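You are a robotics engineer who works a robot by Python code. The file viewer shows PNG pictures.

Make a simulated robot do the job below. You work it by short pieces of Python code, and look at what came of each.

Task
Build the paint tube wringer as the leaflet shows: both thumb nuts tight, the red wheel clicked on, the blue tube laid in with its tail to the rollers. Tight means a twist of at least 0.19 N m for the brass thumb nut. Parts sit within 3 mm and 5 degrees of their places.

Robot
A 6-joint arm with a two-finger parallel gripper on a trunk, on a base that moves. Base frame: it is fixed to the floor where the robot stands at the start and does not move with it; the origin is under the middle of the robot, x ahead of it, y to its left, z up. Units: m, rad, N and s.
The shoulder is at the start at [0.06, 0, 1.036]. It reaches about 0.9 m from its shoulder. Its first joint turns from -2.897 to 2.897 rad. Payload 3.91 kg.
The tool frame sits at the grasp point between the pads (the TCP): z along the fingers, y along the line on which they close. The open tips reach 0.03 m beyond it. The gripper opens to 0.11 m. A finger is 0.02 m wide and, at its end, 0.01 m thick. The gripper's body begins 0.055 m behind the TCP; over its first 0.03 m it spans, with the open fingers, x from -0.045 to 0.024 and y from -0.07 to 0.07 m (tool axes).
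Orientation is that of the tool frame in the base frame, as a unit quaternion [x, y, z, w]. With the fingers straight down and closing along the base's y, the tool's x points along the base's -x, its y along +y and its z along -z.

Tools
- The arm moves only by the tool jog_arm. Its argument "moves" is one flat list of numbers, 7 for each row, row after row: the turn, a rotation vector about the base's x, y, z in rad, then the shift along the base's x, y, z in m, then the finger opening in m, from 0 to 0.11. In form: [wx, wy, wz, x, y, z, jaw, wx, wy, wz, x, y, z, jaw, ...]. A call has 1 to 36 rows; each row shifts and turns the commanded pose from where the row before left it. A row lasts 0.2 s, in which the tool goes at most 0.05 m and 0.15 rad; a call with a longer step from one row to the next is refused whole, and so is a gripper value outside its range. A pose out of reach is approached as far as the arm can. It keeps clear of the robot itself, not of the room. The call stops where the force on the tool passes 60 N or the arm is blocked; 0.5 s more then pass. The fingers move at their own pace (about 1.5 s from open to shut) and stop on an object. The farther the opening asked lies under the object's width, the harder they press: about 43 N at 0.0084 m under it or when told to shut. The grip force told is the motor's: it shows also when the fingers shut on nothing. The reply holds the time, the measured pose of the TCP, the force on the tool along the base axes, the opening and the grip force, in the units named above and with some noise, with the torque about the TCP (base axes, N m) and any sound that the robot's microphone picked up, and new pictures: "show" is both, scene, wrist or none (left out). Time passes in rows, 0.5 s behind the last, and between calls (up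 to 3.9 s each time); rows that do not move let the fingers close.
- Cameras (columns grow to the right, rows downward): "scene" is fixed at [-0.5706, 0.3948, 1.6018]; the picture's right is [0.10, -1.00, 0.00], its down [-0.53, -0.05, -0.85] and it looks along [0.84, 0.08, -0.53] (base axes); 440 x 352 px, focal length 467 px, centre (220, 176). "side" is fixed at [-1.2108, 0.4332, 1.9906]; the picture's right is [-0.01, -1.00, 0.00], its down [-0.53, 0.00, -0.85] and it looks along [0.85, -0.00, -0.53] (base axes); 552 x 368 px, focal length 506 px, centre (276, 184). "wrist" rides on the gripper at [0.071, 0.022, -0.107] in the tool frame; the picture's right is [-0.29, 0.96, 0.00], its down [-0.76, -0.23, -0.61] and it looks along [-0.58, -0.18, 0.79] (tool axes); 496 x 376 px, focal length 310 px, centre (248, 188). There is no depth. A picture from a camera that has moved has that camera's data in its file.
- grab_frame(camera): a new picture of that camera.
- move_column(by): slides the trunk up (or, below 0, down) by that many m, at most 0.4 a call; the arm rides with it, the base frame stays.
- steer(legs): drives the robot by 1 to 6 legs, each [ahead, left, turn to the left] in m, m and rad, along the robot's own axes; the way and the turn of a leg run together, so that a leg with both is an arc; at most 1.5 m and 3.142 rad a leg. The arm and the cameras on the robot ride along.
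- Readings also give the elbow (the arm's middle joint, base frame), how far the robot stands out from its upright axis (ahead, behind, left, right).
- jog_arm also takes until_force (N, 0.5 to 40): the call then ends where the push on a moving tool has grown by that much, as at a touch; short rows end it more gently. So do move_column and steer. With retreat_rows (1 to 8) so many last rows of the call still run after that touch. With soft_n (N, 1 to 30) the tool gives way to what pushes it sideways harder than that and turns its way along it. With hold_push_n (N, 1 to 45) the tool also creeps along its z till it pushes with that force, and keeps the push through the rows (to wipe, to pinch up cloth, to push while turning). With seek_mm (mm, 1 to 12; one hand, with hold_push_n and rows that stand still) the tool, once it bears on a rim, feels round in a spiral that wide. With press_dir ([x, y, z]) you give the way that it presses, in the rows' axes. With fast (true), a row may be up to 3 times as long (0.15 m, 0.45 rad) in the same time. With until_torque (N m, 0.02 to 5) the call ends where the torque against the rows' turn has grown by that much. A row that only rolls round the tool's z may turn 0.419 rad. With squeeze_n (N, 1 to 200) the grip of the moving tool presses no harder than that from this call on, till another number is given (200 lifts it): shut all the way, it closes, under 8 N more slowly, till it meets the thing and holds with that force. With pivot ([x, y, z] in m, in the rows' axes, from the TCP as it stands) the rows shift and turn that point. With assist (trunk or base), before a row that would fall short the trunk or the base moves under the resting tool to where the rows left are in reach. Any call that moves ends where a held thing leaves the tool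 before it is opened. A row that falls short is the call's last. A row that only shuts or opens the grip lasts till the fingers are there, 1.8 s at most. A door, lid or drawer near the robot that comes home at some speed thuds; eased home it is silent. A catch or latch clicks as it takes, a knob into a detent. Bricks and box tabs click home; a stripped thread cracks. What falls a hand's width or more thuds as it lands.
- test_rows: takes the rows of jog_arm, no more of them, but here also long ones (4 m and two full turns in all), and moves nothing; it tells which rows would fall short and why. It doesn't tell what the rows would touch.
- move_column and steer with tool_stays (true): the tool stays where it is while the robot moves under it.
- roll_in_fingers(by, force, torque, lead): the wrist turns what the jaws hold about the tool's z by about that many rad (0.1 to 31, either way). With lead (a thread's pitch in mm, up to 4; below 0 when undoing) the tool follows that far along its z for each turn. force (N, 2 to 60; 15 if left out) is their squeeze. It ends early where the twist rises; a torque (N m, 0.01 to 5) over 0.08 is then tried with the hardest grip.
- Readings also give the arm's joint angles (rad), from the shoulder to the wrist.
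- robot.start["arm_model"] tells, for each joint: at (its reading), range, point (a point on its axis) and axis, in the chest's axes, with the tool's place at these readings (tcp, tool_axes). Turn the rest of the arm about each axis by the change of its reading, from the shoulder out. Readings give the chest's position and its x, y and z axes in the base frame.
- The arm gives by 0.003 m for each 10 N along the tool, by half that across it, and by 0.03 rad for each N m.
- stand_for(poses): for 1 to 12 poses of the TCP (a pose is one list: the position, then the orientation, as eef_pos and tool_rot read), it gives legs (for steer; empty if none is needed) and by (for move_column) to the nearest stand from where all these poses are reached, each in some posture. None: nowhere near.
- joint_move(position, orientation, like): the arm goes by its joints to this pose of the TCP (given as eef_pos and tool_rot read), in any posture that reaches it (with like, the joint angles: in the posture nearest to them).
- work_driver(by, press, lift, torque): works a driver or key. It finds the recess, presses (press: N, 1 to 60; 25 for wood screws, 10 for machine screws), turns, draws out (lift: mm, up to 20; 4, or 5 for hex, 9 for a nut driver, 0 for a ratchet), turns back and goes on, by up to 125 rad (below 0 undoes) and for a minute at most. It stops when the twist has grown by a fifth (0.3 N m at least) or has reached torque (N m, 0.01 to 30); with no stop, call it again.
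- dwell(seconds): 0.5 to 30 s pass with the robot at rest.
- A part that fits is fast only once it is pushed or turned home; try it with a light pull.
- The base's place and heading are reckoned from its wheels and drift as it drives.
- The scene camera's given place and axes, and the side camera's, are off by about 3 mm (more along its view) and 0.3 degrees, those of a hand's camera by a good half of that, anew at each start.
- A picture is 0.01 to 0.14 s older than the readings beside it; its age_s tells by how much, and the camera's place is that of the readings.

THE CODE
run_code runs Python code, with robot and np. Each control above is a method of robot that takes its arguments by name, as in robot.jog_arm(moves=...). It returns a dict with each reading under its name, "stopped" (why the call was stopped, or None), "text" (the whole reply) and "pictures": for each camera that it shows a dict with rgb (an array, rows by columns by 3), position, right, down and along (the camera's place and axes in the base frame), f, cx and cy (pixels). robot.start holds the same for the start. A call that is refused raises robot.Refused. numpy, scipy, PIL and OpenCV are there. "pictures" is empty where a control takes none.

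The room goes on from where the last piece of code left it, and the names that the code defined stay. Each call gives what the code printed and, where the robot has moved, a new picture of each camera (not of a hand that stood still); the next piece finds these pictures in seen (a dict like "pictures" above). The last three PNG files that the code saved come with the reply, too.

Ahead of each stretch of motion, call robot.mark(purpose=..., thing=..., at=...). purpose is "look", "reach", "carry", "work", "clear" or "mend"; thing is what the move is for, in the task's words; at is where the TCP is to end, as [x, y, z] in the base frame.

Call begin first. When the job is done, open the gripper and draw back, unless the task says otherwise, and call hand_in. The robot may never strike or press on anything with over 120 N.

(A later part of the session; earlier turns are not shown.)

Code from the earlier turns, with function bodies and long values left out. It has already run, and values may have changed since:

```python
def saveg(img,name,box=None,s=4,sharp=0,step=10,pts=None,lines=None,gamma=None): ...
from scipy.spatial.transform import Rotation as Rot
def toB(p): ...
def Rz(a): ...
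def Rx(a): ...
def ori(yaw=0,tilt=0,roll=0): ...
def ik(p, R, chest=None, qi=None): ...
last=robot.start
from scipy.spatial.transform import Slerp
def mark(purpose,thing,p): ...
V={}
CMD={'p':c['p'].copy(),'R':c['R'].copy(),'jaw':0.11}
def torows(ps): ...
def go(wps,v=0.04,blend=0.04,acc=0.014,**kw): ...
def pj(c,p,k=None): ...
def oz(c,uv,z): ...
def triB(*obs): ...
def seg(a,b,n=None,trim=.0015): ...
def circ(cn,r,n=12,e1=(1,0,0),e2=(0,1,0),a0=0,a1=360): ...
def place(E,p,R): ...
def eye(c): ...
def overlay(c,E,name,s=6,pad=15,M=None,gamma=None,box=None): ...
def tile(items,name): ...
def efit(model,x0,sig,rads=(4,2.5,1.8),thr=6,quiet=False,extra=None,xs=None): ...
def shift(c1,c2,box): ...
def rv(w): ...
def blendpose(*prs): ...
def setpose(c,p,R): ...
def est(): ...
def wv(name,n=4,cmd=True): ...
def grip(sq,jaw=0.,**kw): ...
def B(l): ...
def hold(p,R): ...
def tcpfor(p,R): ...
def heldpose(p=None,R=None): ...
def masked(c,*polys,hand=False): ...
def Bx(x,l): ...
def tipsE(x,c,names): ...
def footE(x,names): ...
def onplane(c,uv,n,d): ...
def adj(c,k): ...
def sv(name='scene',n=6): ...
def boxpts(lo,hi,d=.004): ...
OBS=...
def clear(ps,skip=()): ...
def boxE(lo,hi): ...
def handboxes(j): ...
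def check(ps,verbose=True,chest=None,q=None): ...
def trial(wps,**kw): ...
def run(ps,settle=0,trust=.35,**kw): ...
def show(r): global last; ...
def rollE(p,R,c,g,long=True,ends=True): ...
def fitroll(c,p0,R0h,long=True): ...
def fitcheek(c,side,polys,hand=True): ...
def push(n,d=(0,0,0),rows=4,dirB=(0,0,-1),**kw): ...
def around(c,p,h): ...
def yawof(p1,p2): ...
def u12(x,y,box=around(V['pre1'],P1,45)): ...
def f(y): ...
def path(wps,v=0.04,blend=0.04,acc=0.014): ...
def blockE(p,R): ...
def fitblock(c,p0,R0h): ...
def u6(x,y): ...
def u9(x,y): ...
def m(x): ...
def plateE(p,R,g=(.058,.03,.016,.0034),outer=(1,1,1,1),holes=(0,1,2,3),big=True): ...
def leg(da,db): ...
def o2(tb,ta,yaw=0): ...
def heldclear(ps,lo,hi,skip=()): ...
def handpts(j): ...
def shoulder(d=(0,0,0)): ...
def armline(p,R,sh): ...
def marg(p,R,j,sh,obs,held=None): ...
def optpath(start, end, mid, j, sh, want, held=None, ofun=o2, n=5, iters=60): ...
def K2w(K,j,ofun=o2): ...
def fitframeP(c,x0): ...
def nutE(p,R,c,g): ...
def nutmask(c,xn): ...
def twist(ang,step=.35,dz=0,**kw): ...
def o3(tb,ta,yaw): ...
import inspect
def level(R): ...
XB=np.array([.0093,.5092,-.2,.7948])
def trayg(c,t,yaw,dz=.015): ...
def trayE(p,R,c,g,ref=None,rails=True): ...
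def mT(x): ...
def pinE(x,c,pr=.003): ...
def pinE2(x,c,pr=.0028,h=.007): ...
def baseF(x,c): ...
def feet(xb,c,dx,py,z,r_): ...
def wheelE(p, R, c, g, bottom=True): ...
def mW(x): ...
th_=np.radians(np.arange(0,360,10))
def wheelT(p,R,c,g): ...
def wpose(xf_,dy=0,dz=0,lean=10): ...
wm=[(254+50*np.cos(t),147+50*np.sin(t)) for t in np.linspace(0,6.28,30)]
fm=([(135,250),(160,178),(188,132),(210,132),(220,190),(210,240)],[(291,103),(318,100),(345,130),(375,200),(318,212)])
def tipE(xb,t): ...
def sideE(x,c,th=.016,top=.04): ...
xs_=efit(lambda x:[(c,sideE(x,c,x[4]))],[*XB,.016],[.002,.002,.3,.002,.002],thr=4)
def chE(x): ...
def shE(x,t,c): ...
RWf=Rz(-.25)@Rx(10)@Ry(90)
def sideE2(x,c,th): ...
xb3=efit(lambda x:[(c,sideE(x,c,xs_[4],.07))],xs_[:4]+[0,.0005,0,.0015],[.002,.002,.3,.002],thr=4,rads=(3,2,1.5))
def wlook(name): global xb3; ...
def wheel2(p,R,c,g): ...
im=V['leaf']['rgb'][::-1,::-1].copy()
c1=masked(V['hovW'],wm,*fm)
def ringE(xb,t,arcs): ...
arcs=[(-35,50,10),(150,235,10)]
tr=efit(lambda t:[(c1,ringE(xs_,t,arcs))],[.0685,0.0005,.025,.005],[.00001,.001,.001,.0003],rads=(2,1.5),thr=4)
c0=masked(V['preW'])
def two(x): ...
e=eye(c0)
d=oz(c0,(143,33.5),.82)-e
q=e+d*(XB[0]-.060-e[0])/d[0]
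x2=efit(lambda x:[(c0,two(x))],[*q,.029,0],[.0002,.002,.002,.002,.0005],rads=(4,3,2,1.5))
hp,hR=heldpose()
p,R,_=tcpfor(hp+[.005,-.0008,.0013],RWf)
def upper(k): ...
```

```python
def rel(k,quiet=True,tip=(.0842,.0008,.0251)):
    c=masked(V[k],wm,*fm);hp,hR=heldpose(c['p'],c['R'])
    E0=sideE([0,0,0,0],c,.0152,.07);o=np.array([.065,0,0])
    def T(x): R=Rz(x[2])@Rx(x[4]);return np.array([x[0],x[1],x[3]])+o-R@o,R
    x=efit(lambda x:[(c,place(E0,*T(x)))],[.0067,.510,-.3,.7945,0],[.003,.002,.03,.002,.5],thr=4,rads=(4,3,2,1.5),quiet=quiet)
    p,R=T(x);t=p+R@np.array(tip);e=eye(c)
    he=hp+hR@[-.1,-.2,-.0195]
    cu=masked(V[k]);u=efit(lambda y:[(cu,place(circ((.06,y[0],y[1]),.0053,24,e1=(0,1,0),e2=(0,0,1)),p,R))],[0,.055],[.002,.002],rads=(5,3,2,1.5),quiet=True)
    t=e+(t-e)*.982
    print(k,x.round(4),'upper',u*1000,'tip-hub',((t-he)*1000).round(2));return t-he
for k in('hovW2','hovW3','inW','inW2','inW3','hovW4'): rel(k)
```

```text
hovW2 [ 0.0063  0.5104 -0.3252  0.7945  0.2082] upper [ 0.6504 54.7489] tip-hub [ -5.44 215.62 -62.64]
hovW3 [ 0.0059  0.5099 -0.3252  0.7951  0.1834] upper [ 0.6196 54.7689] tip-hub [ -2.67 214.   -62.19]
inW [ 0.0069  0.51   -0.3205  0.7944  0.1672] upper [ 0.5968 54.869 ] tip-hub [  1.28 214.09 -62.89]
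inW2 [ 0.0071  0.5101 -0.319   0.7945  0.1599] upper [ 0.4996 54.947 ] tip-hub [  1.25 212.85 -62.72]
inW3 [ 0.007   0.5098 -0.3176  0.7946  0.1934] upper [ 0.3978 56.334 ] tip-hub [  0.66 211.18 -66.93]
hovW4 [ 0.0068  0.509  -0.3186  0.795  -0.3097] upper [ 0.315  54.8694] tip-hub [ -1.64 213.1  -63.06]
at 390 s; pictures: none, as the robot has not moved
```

```python
src=inspect.getsource(rel).replace('[-.1,-.2,-.0195]','[-.0001,-.0002,-.0195]');exec(src)
for k in('hovW2','hovW3','inW','inW2','inW3','hovW4'): rel(k)
c=masked(V['hovW'],wm,*fm)
rel('hovW',quiet=False)
```

```text
hovW2 [ 0.0063  0.5104 -0.3252  0.7945  0.2082] upper [ 0.6504 54.7489] tip-hub [-6.56  1.49  1.  ]
hovW3 [ 0.0059  0.5099 -0.3252  0.7951  0.1834] upper [ 0.6196 54.7689] tip-hub [-4.02 -0.15  1.38]
inW [ 0.0069  0.51   -0.3205  0.7944  0.1672] upper [ 0.5968 54.869 ] tip-hub [-0.07 -0.05  0.68]
inW2 [ 0.0071  0.5101 -0.319   0.7945  0.1599] upper [ 0.4996 54.947 ] tip-hub [-0.1  -1.29  0.85]
inW3 [ 0.007   0.5098 -0.3176  0.7946  0.1934] upper [ 0.3978 56.334 ] tip-hub [ 0.12 -1.58  1.15]
hovW4 [ 0.0068  0.509  -0.3186  0.795  -0.3097] upper [ 0.315  54.8694] tip-hub [-2.21 -1.61 -1.42]
n 73 med res 0.21 
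 x [ 0.006   0.5094 -0.3123  0.7932  0.1519] 
 sd [0.0002 0.0001 0.0318 0.0001 0.0612]
hovW [ 0.006   0.5094 -0.3123  0.7932  0.1519] upper [ 0. 55.] tip-hub [-17.22   0.74 -51.18]
at 390 s; pictures: none, as the robot has not moved
```

```python
r=run(path([(CMD['p']+[-.0003,-.0014,-.0010],None,None)],v=.002),settle=3,trust=0)
wv('hovW5',10);d=rel('hovW5')
```

```text
t 390.5 p [0.1275 0.5064 0.8345] F [-0.2 -0.6  0.1] T [-0.01  0.01 -0.02] open 0.0428 grip 42.7 stop None {'mean force': [-0.14, -0.19, -0.21]}
   est [0.1274 0.5071 0.8347] err mm [-0.4 -0.1 -0.6] rot deg [0.49 0.1  0.05]
hovW5 [ 0.007   0.5094 -0.3177  0.7947 -0.06  ] upper [ 0.2586 54.8482] tip-hub [-1.71  0.04 -0.72]
at 391 s; pictures: scene, wrist, side
```

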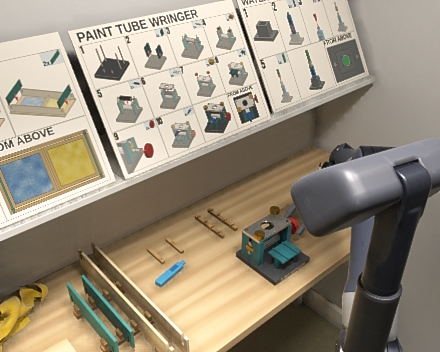

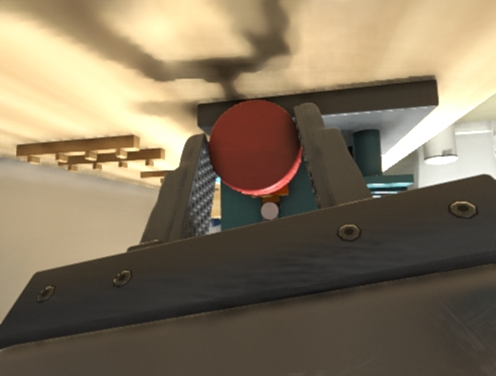

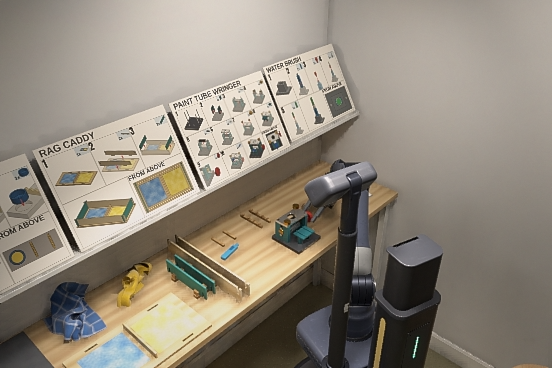

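```python
mark('work','red wheel',CMD['p']+[-.018,0,0])
r=run(path([(CMD['p']+[-.001,-.0001,-.0002],None,None),(CMD['p']+[-.021,0,-.0002],None,None)],v=.0015,blend=.001),until_force=6)
print(heldpose()[0]);wv('inW4',10);d=rel('inW4')
```

```text
t 394.1 p [0.1106 0.5066 0.8348] F [-0.5 -2.   1.6] T [-0.03 -0.1   0.04] open 0.0428 grip 42.9 stop stopped in row 15: the force on the tool changed by as much as was asked; the commanded pose now lies on the row's line, as far along as the tool got {'heard': 'snap'}
   est [0.1105 0.5067 0.835 ] off line mm [-0.  -0.4 -0.1]
[0.0982 0.5097 0.8209]
inW4 [ 0.007   0.5096 -0.3269  0.7945 -0.0589] upper [ 0.7649 54.8322] tip-hub [15.17  0.23 -0.78]
at 394 s; pictures: scene, wrist, side
```

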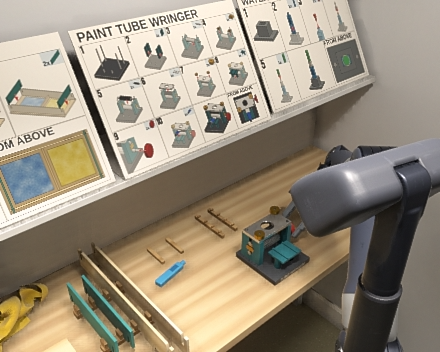

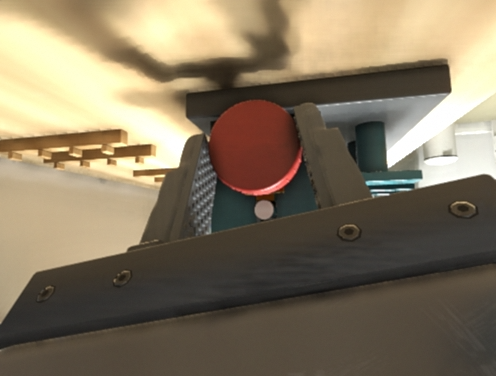

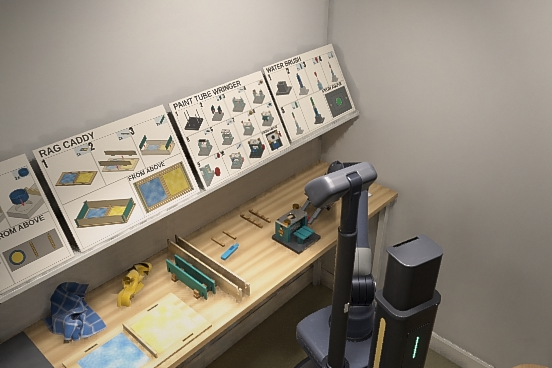

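```python
pW=CMD['p'].copy()
mark('work','red wheel',pW+[.001,0,0])
r=run(path([(pW+[.006,0,-.0003],None,None)],v=.0008),until_force=3.2)
print(heldpose()[0],CMD['p']-pW);wv('pullW',10);d=rel('pullW')
```

```text
t 395.4 p [0.1106 0.5067 0.8348] F [-0.3 -1.6  3.1] T [-0.04 -0.02  0.05] open 0.0428 grip 43.2 stop stopped in row 4: the force on the tool changed by as much as was asked; the commanded pose now lies on the row's line, as far along as the tool got {}
   est [0.1106 0.5067 0.835 ] off line mm [-0.  -0.4 -0.1]
[0.0982 0.5097 0.8209] [ 0.  0. -0.]
pullW [ 0.0069  0.5096 -0.3296  0.7944 -0.0986] upper [ 0.4997 54.8563] tip-hub [15.05  0.29 -0.83]
at 395 s; pictures: scene, wrist, side
```

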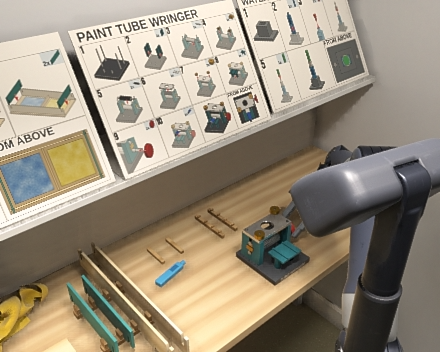

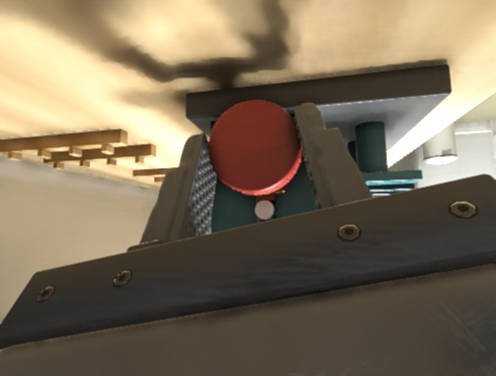

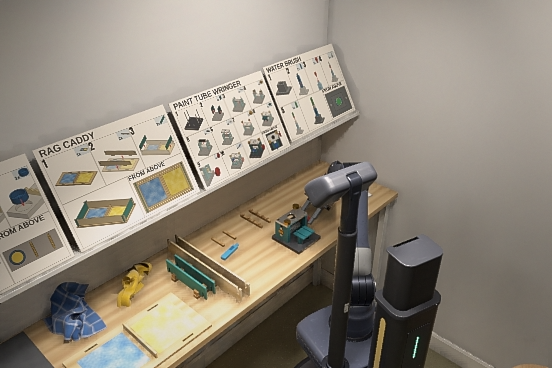

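```python
pU=np.array([.461,.473,.787])
ks=[]
for k,c in V.items():
    u,v=pj(c,pU)
    if 10<u<486 and 5<v<300 and (pU-eye(c))@toB(np.array(c['along']))>0: print(k,int(u),int(v),(pU-eye(c)).round(3));ks.append(k)
tile([(V[k],around(V[k],pU,60),4,.9) for k in('v1','preA','preB')],'a.png')
saveg(V['v1']['rgb'],'b.png',None,3,step=0)
```

```text
v1 97 157 [ 0.334  0.067 -0.403]
preA 271 213 [ 0.362  0.037 -0.194]
atA 271 252 [ 0.338  0.028 -0.129]
atA0 270 252 [ 0.338  0.028 -0.128]
atA1 271 251 [ 0.337  0.028 -0.13 ]
preB 77 144 [ 0.224  0.022 -0.178]
step1 259 290 [ 0.361 -0.031 -0.267]
preP 16 264 [ 0.195 -0.282 -0.123]
hovP 296 275 [ 0.553 -0.055 -0.229]
hovP2 297 279 [ 0.552 -0.055 -0.223]
hovP3 299 292 [ 0.551 -0.055 -0.2  ]
relP 300 292 [ 0.552 -0.054 -0.2  ]
at 395 s; pictures: a.png, b.png
```

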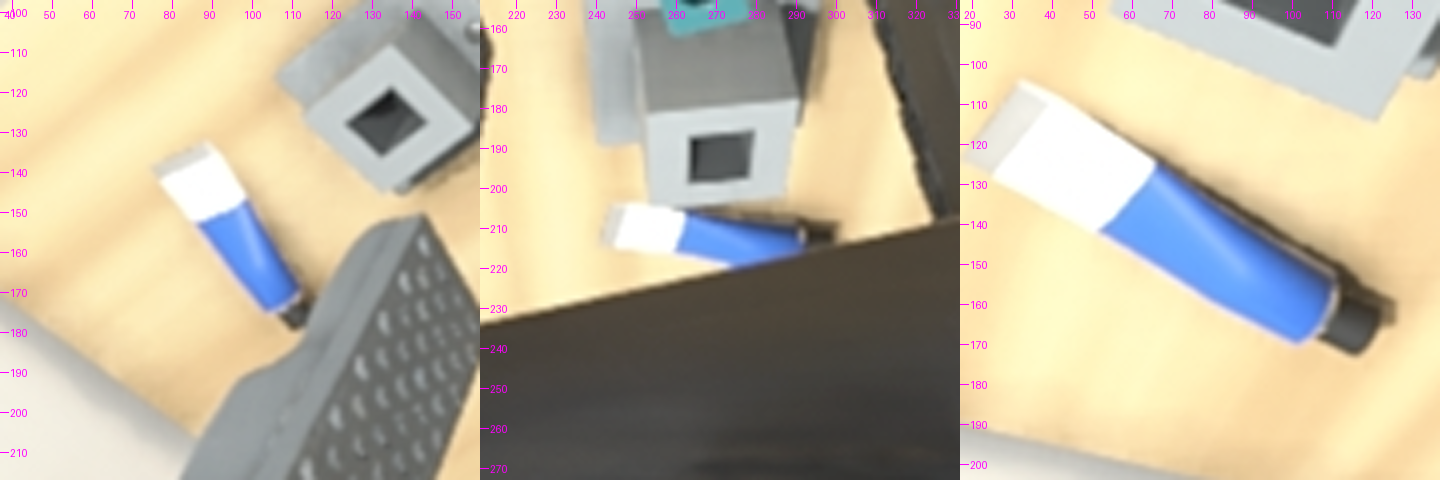

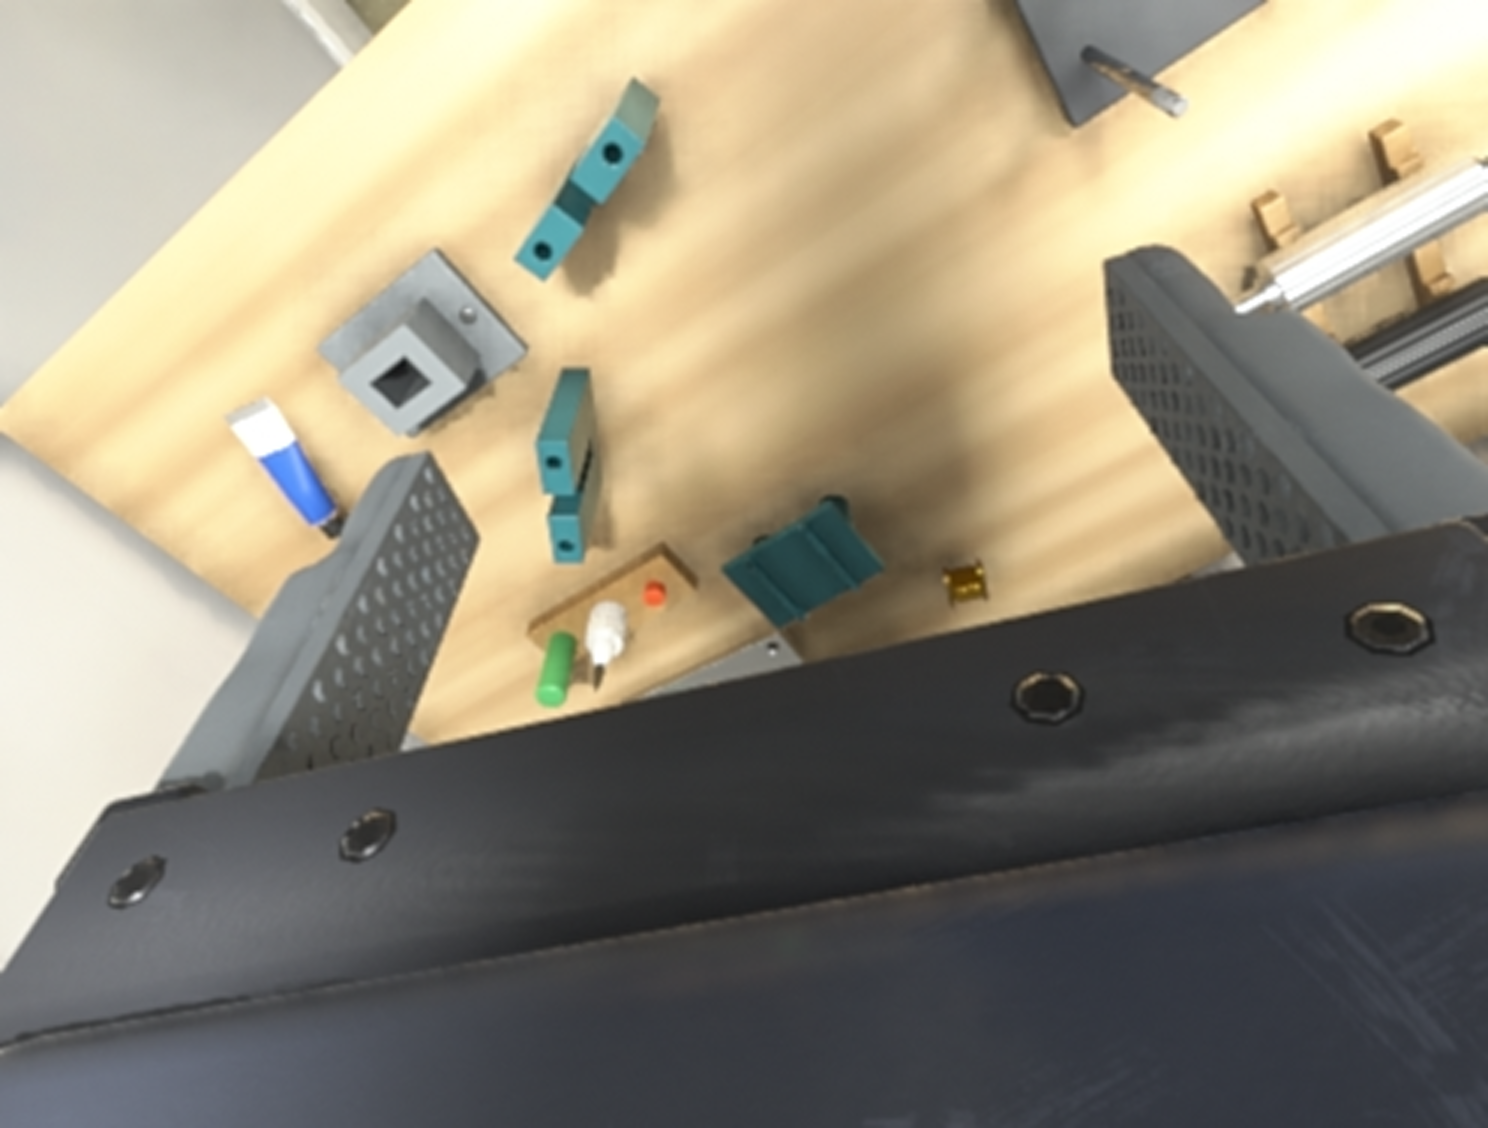

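```python
for n,a,b,cc in(('tail',(81.5,135),(243.5,209),(25,113.5)),('bound',(92.5,149.5),(261,211),(59.5,133)),('blue end',(108.5,172),(292,213),(107.5,161)),('cap end',(113,178),(299.5,212),(120.5,168))):
    print(n,triB((V['v1'],a),(V['preA'],b),(V['preB'],cc)),oz(V['preB'],cc,.786))
print([oz(V['v1'],(u/3,v/3),.785).round(3) for u,v in((318,348),(435,250),(528,350),(408,435))],[oz(V['v1'],(u/3,v/3),.83).round(3) for u,v in((340,378),(402,322),(467,383),(405,433))])
print('wall',oz(V['v1'],(2/3,420/3),.78),oz(V['v1'],(258/3,608/3),.78))
pU=np.array([.4655,.490,.813])
for dz in(0,.08,.15):
  ch=(np.array(last['chest position'])+[0,0,dz],.484)
  for t in(0,10,15,20):
    R=ori(-14,t);q,e,_=ik(pU,R,ch,np.array([.6,1.1,0,.6,0,1.5,-.8]))
    R2=ori(-180,t);q2,e2,_=ik(B((0,-.078,.073)),R2,ch,np.array([0,.1,0,1.7,0,1.5,2.8]))
    print(dz,t,q.round(2),round(e,4),q2.round(2),round(e2,4))
```

```text
tail (array([0.4547, 0.4356, 0.7793]), [[0.32, 0.14], [-1.08, 0.14], [1.46, 0.82]]) [0.4465 0.4352 0.786 ]
bound (array([0.4599, 0.4596, 0.7821]), [[-0.13, -0.18], [-0.23, 0.08], [0.78, 0.44]]) [0.4549 0.4588 0.786 ]
blue end (array([0.4738, 0.5013, 0.7827]), [[0.01, 0.32], [-0.92, 0.36], [1.35, -0.3]]) [0.4705 0.4996 0.786 ]
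cap end (array([0.4809, 0.5142, 0.7792]), [[-0.19, 0.47], [-0.12, 0.74], [0.55, -1.63]]) [0.4746 0.5123 0.786 ]
[array([0.397, 0.437, 0.785]), array([0.318, 0.437, 0.785]), array([0.318, 0.495, 0.785]), array([0.398, 0.493, 0.785])] [array([0.371, 0.447, 0.83 ]), array([0.33 , 0.446, 0.83 ]), array([0.329, 0.481, 0.83 ]), array([0.369, 0.482, 0.83 ])]
wall [0.5598 0.3692 0.78  ] [0.5597 0.5205 0.78  ]
0 0 [ 0.67  1.15  0.    0.26 -0.    1.73 -0.76] 0.0 [-0.01  0.05  0.    1.76 -0.    1.33  2.82] 0.0
0 10 [ 0.71  1.02  0.    0.52  0.13  1.48 -0.81] 0.0 [-0.04  0.15 -0.    1.67 -0.05  1.49  2.86] 0.0
0 15 [ 0.73  0.97 -0.    0.62  0.19  1.38 -0.84] 0.0 [-0.06  0.2   0.    1.63 -0.07  1.57  2.87] 0.0
0 20 [ 0.75  0.93 -0.    0.71  0.27  1.28 -0.89] 0.0 [-0.07  0.24  0.    1.59 -0.09  1.64  2.88] 0.0
0.08 0 [ 0.67  1.17 -0.    0.46 -0.    1.51 -0.76] 0.0 [-0.01  0.16  0.    1.92 -0.    1.07  2.82] 0.0
0.08 10 [ 0.71  1.07  0.    0.67  0.13  1.29 -0.83] 0.0 [-0.04  0.25 -0.    1.82 -0.05  1.24  2.87] 0.0
0.08 15 [ 0.73  1.03  0.    0.75  0.21  1.19 -0.88] 0.0 [-0.06  0.3  -0.    1.77 -0.07  1.32  2.89] 0.0
0.08 20 [ 0.75  1.   -0.    0.82  0.29  1.1  -0.95] 0.0 [-0.07  0.35 -0.    1.73 -0.09  1.4   2.91] 0.0
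0.15 0 [ 0.67  1.23  0.    0.54 -0.    1.37 -0.76] 0.0 [-0.01  0.31  0.    2.01 -0.    0.82  2.82] 0.0
0.15 10 [ 0.71  1.15 -0.    0.73  0.14  1.15 -0.85] 0.0 [-0.04  0.39  0.    1.91 -0.06  1.01  2.88] 0.0
0.15 15 [ 0.73  1.12  0.    0.8   0.22  1.05 -0.92] 0.0 [-0.06  0.44 -0.    1.86 -0.08  1.1   2.91] 0.0
0.15 20 [ 0.75  1.09  0.    0.87  0.32  0.96 -1.  ] 0.0 [-0.07  0.48  0.    1.81 -0.1   1.19  2.93] 0.0
at 395 s; pictures: none, as the robot has not moved
```

```python
OBS['wheel']=np.vstack([np.c_[np.full(36,a_),.5097+r_*np.cos(th_),.8205+r_*np.sin(th_)] for r_ in(.011,.022) for a_ in(.086,.092,.0985)])
OBS['block']=np.vstack([boxpts((.315,.434,.78),(.40,.498,.79),.006),boxpts((.328,.444,.79),(.376,.486,.832),.006)])
p0=CMD['p'].copy();pb=p0+[.038,-.002,.02]
mark('clear','red wheel',pb)
r=run([(p0,CMD['R'],.060)])
print(r['opening']);assert r['opening']>.055
r=go([(pb,None,.060)],v=.02)
wv('relW',8,cmd=False)
mark('reach','blue tube',(.468,.495,.813))
r=show(robot.move_column(by=.09))
CMD['p'],CMD['R']=est();print(CMD['p'],shoulder())
wv('upW',8,cmd=False)
```

```text
t 395.9 p [0.1095 0.5077 0.8332] F [-0.3  0.9  0.4] T [ 0.01 -0.01  0.  ] open 0.06 grip 0.2 stop None {'mean force': [-0.26, -0.64, 0.77]}
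   est [0.1101 0.5078 0.8333] err mm [-0.5  0.6 -1.8] rot deg [0.1  0.13 0.23]
0.06
rows 5 shelf 0.102 wall 0.245 bench 0.0243 ikerr 0.0000 elbow 1.21 q5 1.71..1.79 q6 -2.53..-2.52 dq 0.05
   clear {'cheeks': ('f-', 26.3), 'steel': ('f+', 23.5), 'wheel': ('f+', 7.3)}
t 397.2 p [0.1492 0.5059 0.8551] F [ 0.1 -0.3  0.7] T [ 0.01 -0.03  0.  ] open 0.06 grip 0.1 stop None {}
   est [0.1491 0.5063 0.8548] err mm [ 0.5  1.1 -0.3] rot deg [0.16 0.14 0.19]
t 398.9 p [0.1487 0.5063 0.9426] F [-0.3 -0.3  0.4] T [ 0.    0.   -0.01] open 0.06 grip 0.1 stop None {}
[0.1491 0.5065 0.9432] [-0.0899  0.1405  0.9091]
at 399 s; pictures: scene, wrist, side
```

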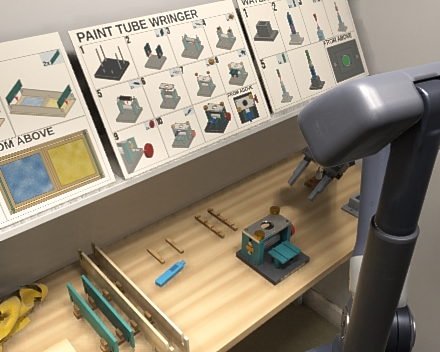

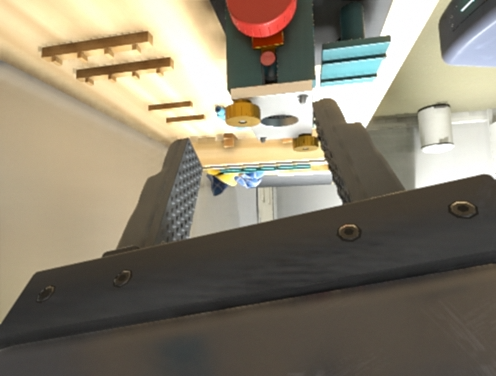

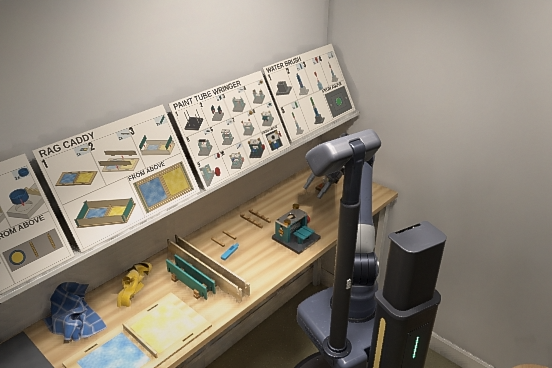

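```python
RU=ori(-17.5,3);pU=np.array([.470,.495,.853])
sl=Slerp([0,1],Rot.from_matrix([CMD['R'],RU]))
wps=[((.40,.492,.905),sl(.85).as_matrix(),.04),((.462,.495,.875),RU,.04),(pU,RU,.04)]
ps=trial(wps,v=.042,blend=.04)
t_=robot.test_rows(moves=sum(torows(ps),[]))['text'];print(t_)
tile([(V['relW'],(190,40,430,220),4,.8)],'a.png');saveg(V['upW']['rgb'],'b.png',(210,0,400,160),7)
```

```text
rows 21 shelf 0.051 wall 0.018 bench 0.0420 ikerr 0.0000 elbow 0.43 q5 1.44..1.78 q6 -2.49..-0.71 dq 0.13
   clear {}
every row is in reach
at 399 s; pictures: scene, wrist, side, a.png, b.png
```

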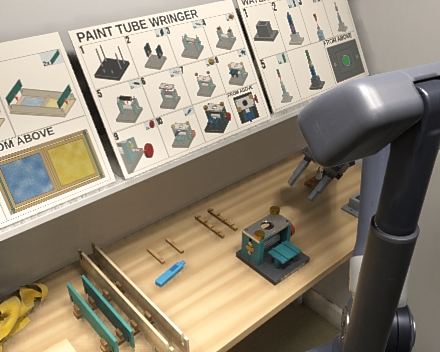

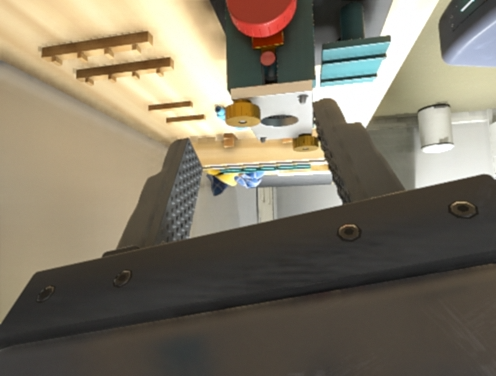

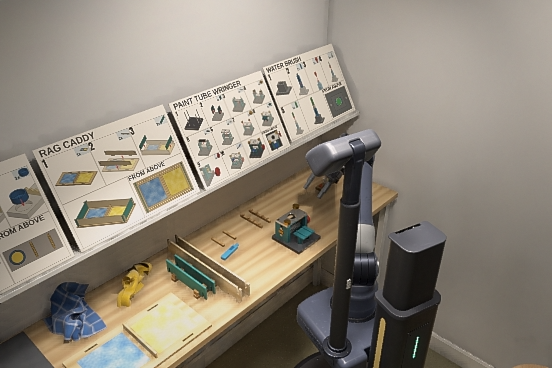

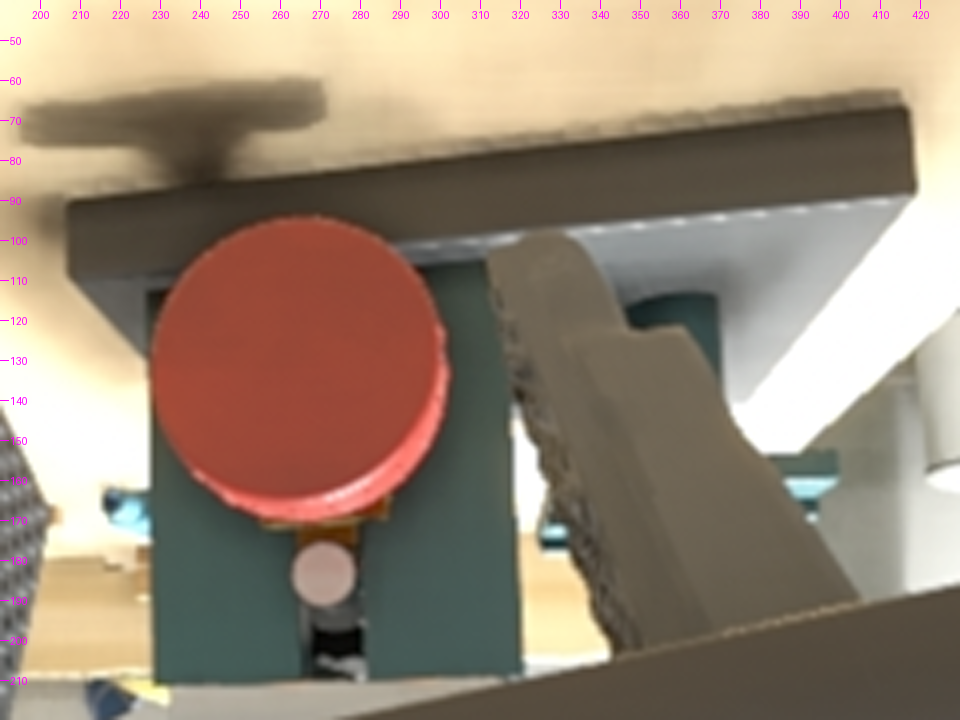

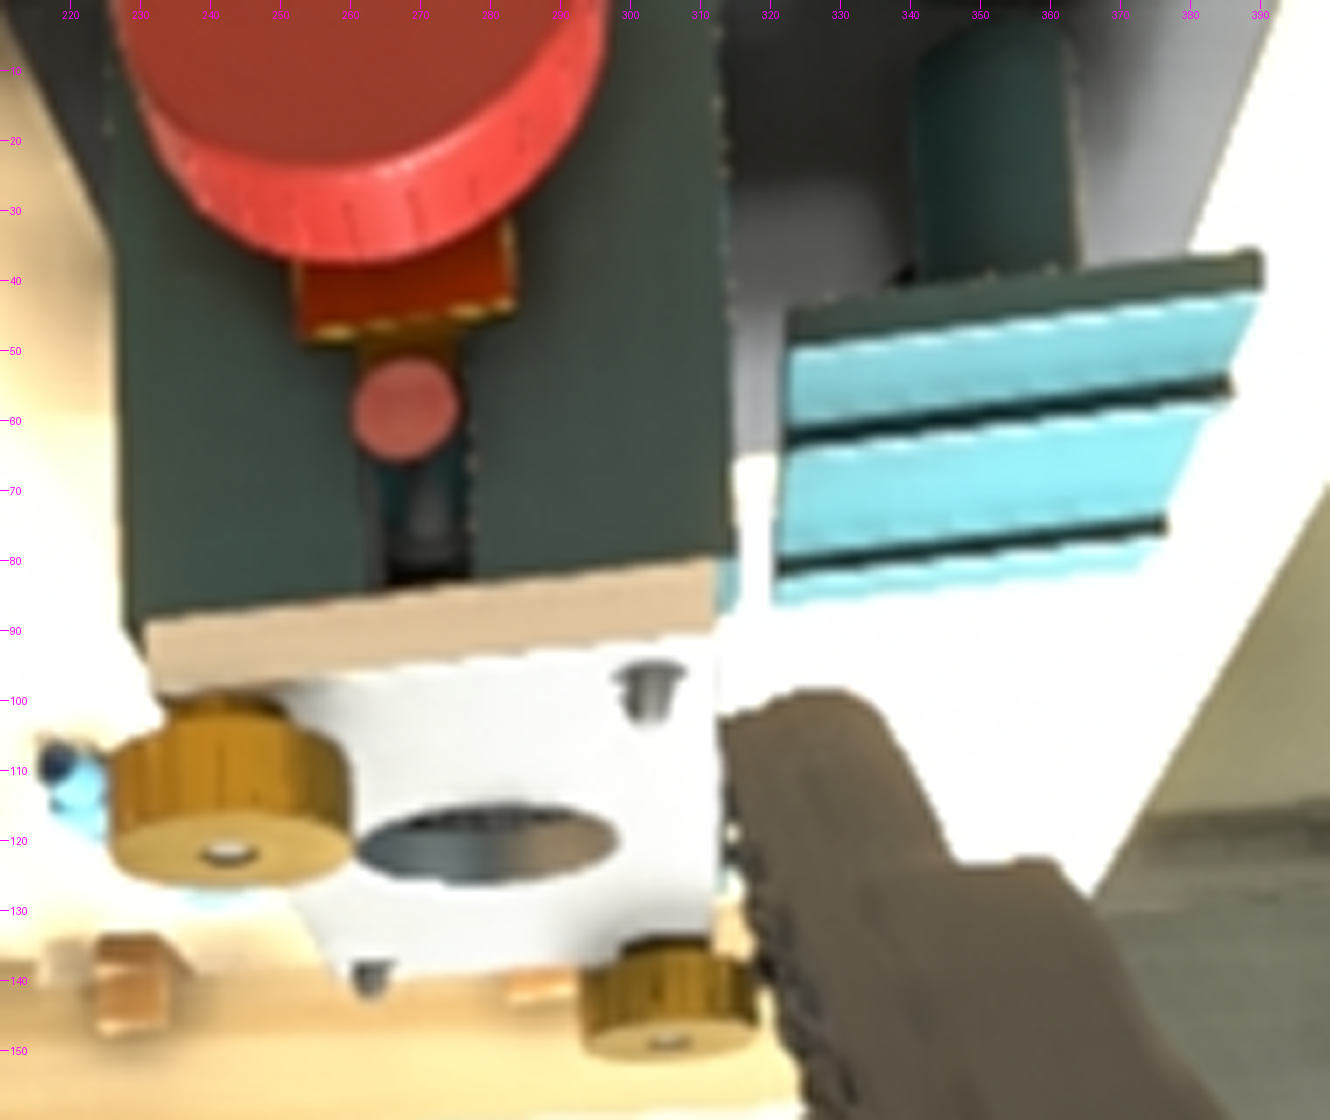

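```python
mark('reach','blue tube',(.470,.495,.813))
r=run(ps,settle=4,trust=.6)
c=wv('preU',8)
```

```text
t 404.7 p [0.4677 0.4947 0.8535] F [ 0.1  0.2 -0.5] T [-0.03  0.02 -0.01] open 0.0391 grip 0.1 stop None {'mean force': [0.11, -0.15, -0.01]}
   est [0.4688 0.4952 0.8535] err mm [-1.2  0.2  0.5] rot deg [-0.21 -0.   -0.17]
at 405 s; pictures: scene, wrist, side
```

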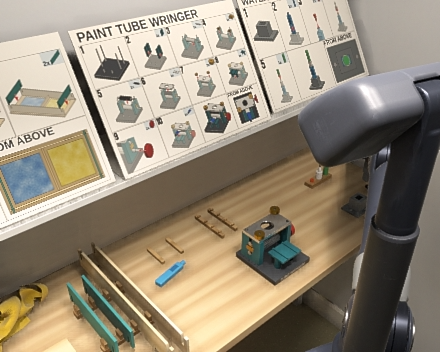

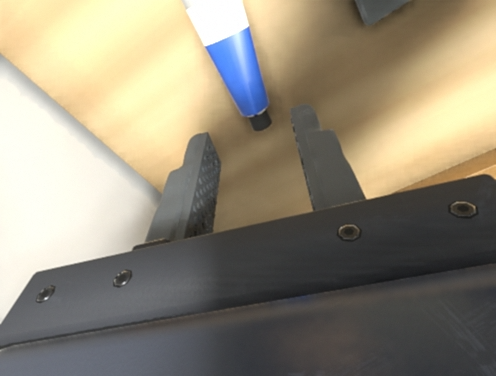

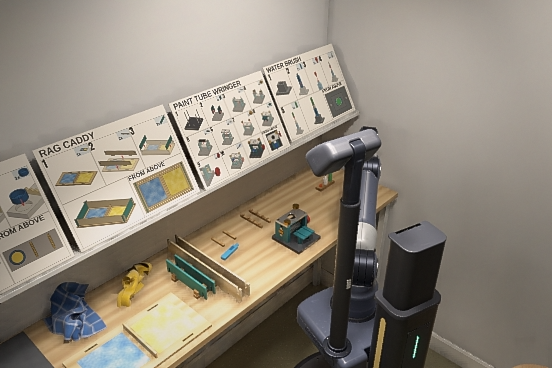

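```python
c=V['preU']
tile([(c,(170,0,290,140),7,1.3),(V['preB'],(10,95,135,180),6,1.5)],'a.png')
for z in(.783,.786,.789):
    P={n:oz(c,uv,z) for n,uv in dict(bl=(205,46),br=(250,26),el=(242,116),er=(269,104),cap=(263,128)).items()}
    print(z,P,np.linalg.norm(P['bl']-P['br']),np.linalg.norm(P['el']-P['er']))
```

```text
0.783 {'bl': array([0.4724, 0.4563, 0.783 ]), 'br': array([0.4473, 0.4619, 0.783 ]), 'el': array([0.4796, 0.5006, 0.783 ]), 'er': array([0.4618, 0.5034, 0.783 ]), 'cap': array([0.4735, 0.515 , 0.783 ])} 0.025634033549351915 0.0180345272304254
0.786 {'bl': array([0.4716, 0.4558, 0.786 ]), 'br': array([0.447 , 0.4613, 0.786 ]), 'el': array([0.4788, 0.4994, 0.786 ]), 'er': array([0.4612, 0.5021, 0.786 ]), 'cap': array([0.4727, 0.5135, 0.786 ])} 0.025191811954585686 0.017723407352340792
0.789 {'bl': array([0.4708, 0.4553, 0.789 ]), 'br': array([0.4467, 0.4607, 0.789 ]), 'el': array([0.4779, 0.4981, 0.789 ]), 'er': array([0.4607, 0.5008, 0.789 ]), 'cap': array([0.472, 0.512, 0.789])} 0.02474959035981961 0.017412287474256136
at 405 s; pictures: a.png
```

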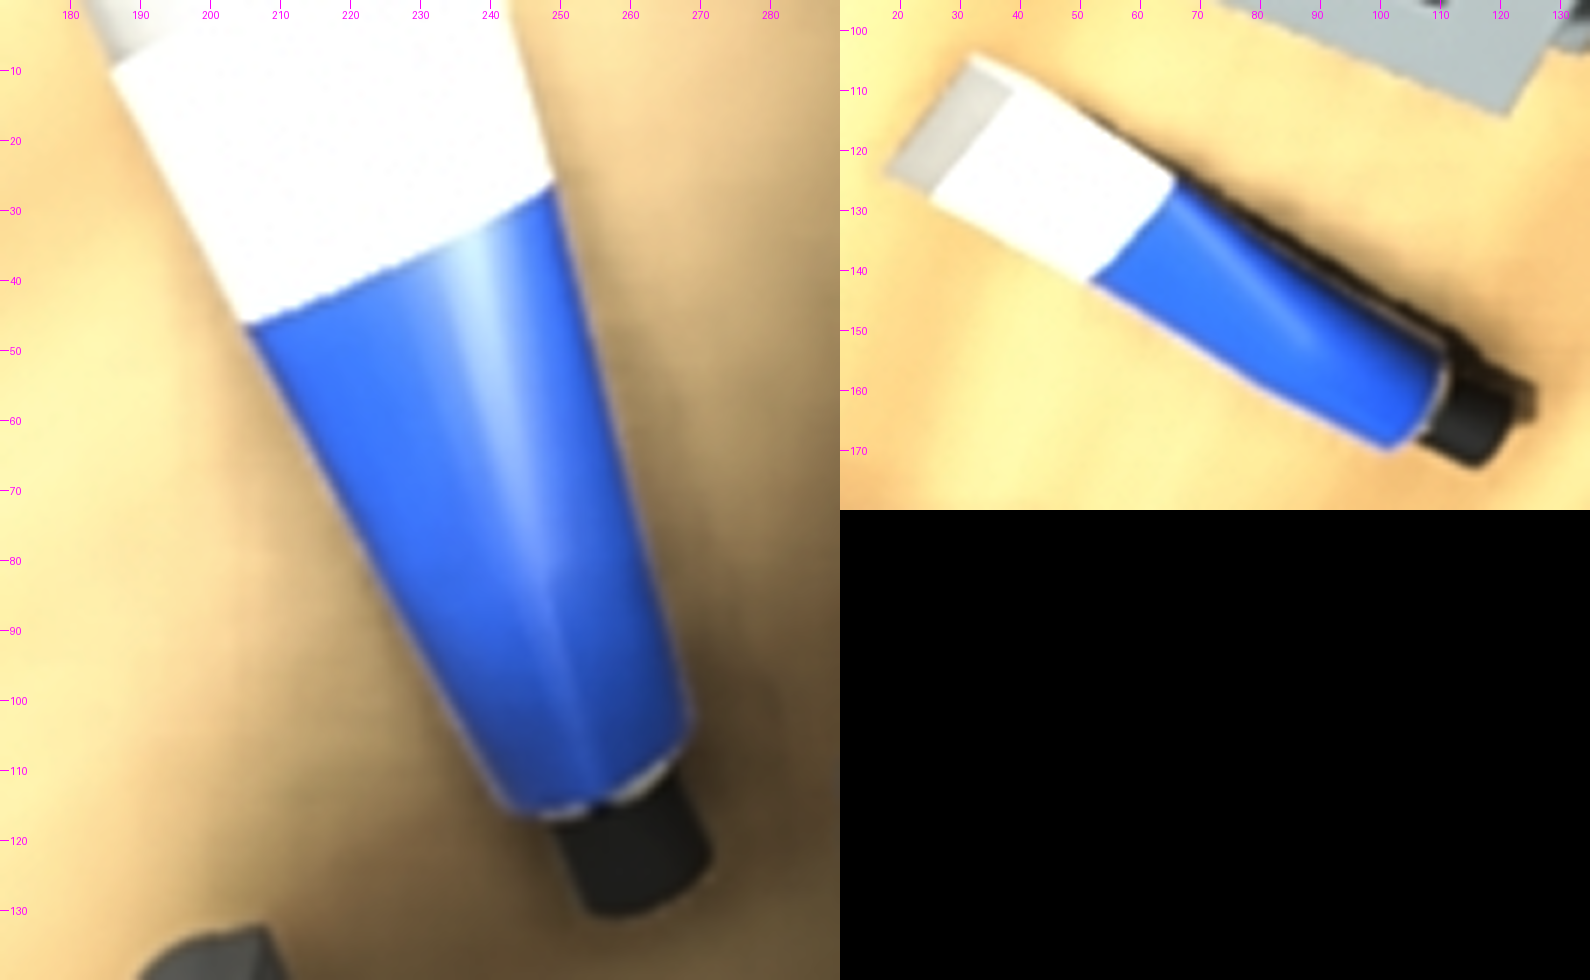

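```python
def tubeE(p,R,c,g,tail=True):
    # origin: underside at the blue end (shoulder); +y toward the tail; x across
    Lb,Lw,Lt,w4,h4,w3,h3,w2,h2,w0,h0,rc,zc,c0,c1=g;e=(eye(c)-p)@R
    def tang(w,h,z):
        u=np.array([e[0]/w,(e[2]-z)/h]);d=np.hypot(*u);a=np.arctan2(u[1],u[0]);b=np.arccos(1/d);return a-b,a+b
    def pt(y,w,h,z,t): return np.array([w*np.cos(t),y,z+h*np.sin(t)])
    def arc(y,w,h,z,n):
        t0,t1=tang(w,h,z);t=np.linspace(t0+.3,t1-.3,n)
        return np.c_[w*np.cos(t),np.full(n,y),z+h*np.sin(t),-w*np.sin(t)*100,np.zeros(n),h*np.cos(t)*100]
    S=[(0,w4,h4,h4),(.016,w3,h3,h3),(Lb,w2,h2,h2),(Lw,w0,h0,h0)];E=[]
    for A,B_ in zip(S[:-1],S[1:]):
        for k in(0,1): E.append(seg(pt(*A,tang(*A[1:])[k]),pt(*B_,tang(*B_[1:])[k]),7))
    E+=[arc(*S[0],10),arc(*S[2],12),arc(-c1,rc,rc,zc,8)]
    for k in(0,1): t=tang(rc,rc,zc)[k];E.append(seg(pt(-c0,rc,rc,zc,t),pt(-c1,rc,rc,zc,t),4))
    if tail: E+=[seg((-w0,Lw,2*h0),(w0,Lw,2*h0),8),seg((-w0,Lt,2*h0),(w0,Lt,2*h0),8)]
    return place(np.vstack(E),p,R)
GU0=[.042,.063,.069,.009,.007,.0105,.0065,.0128,.0035,.0135,.001,.0055,.007,.004,.012]
csU=[masked(V['preU']),masked(V['preB']),masked(V['v1'],[(112,181),(125,155),(145,150),(160,200),(90,200)])]
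def mU(x): return [(c,tubeE(x[:3]+o,Rz(x[3]),c,x[4:19])) for c,o in zip(csU,(np.zeros(3),x[19:22],x[22:25]))]
x0=[.470,.5008,.779,166]+GU0+[0]*6
x=efit(mU,x0,[.002,.002,.0005,2]+[.0015]*3+[.001]*7+[.0003,.001,.001,.0002,.0015]+[.002,.002,.0007]*2,rads=(5,4,3,2,1.5),thr=4)
xu=x.copy()
for (c,E),n in zip(mU(x),'abc'): overlay(c,E,n+'.png',8,gamma=1.2)
```

```text
n 256 med res 0.25 
 x [  0.4689   0.4988   0.7782 167.462    0.0413   0.0605   0.0658   0.0083   0.0098   0.0098   0.0093   0.0127   0.0053   0.0142   0.0038   0.0062   0.0084
   0.004    0.0126  -0.003   -0.0005   0.0003  -0.0009   0.0002   0.0002] 
 sd [0.0002 0.0004 0.0009 0.0885 0.0003 0.0003 0.0004 0.0001 0.0002 0.0001 0.0002 0.0001 0.0002 0.0001 0.0002 0.0001 0.0003 0.0002 0.0002 0.001  0.0002 0.0005
 0.0008 0.0002 0.0007]
at 405 s; pictures: a.png, b.png, c.png
```

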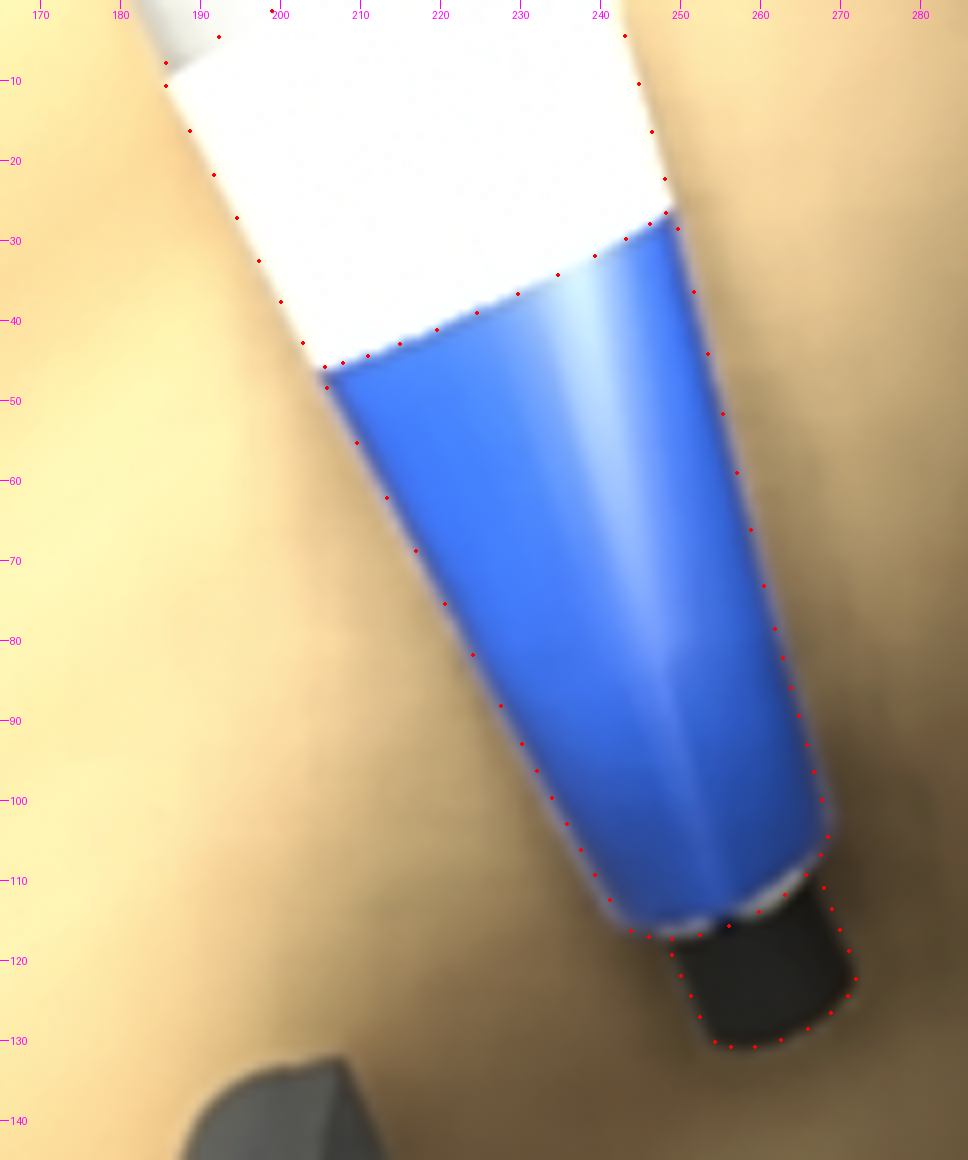

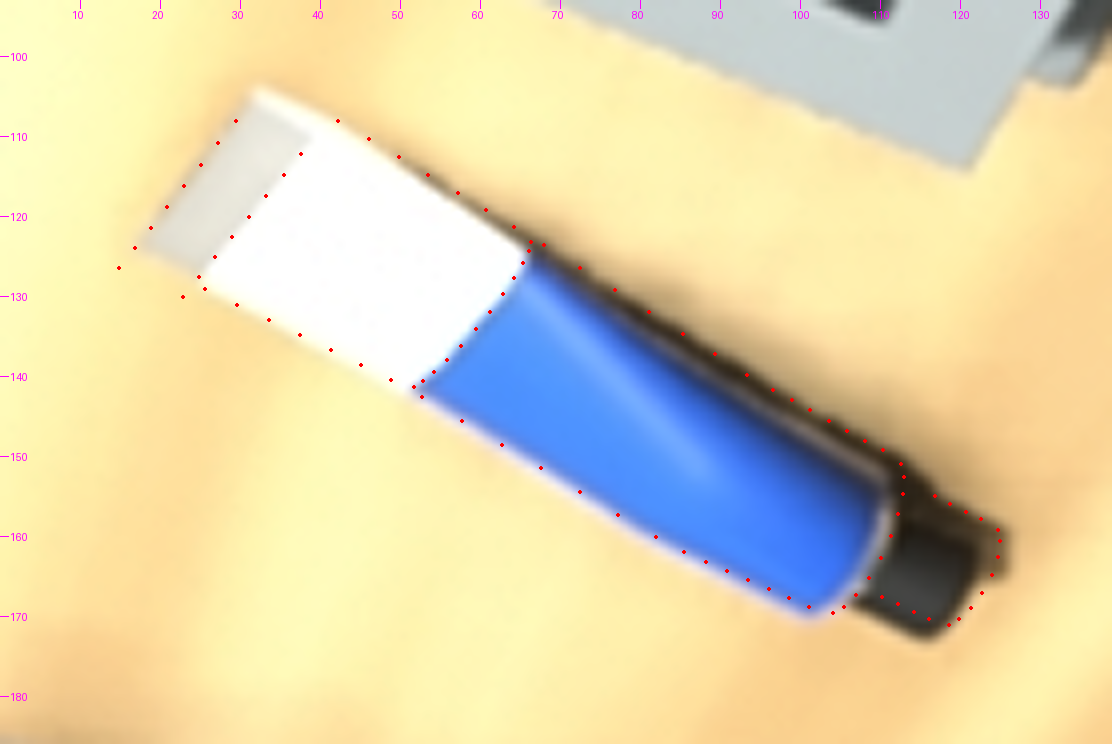

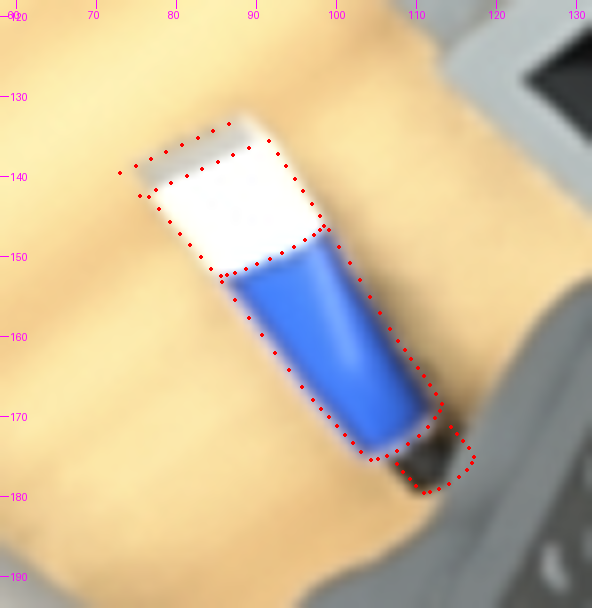

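```python
csU=[masked(V['preU']),masked(V['preB'],[(40,110),(62,124),(108,156),(116,160),(123,165),(135,165),(130,140),(50,95)]),masked(V['v1'],[(112,181),(125,155),(145,150),(160,200),(90,200)],[(96,146),(110,171),(114,178),(125,170),(105,140)])]
x0=[.469,.4995,.779,167]+[.0415,.062,.067,.0085,.0083,.010,.0078,.0127,.004,.0142,.001,.006,.0083,.004,.0125]+[0]*6
x=efit(mU,x0,[.002,.002,.0003,2]+[.0015]*3+[.0005,.0003,.0005,.0005,.0005,.0005,.0005]+[.00003,.0005,.0003,.0002,.0015]+[.001,.001,.0005]*2,rads=(3,2,1.5),thr=4)
xu=x.copy()
for (c,E),n in zip(mU(x),'ab'): overlay(c,E,n+'.png',8,gamma=1.2)
```

```text
n 206 med res 0.16 
 x [  0.4692   0.4996   0.7789 167.6385   0.0415   0.0605   0.0661   0.0083   0.0085   0.0099   0.0076   0.0127   0.0034   0.0145   0.001    0.0059   0.0086
   0.004    0.0114   0.0003  -0.0009  -0.      -0.0002   0.0003   0.0002] 
 sd [0.0001 0.0002 0.0003 0.0812 0.0002 0.0002 0.0002 0.0001 0.0002 0.0001 0.0001 0.0001 0.0002 0.0001 0.     0.0001 0.0002 0.0002 0.0002 0.0005 0.0001 0.0003
 0.0004 0.0001 0.0005]
at 405 s; pictures: a.png, b.png
```

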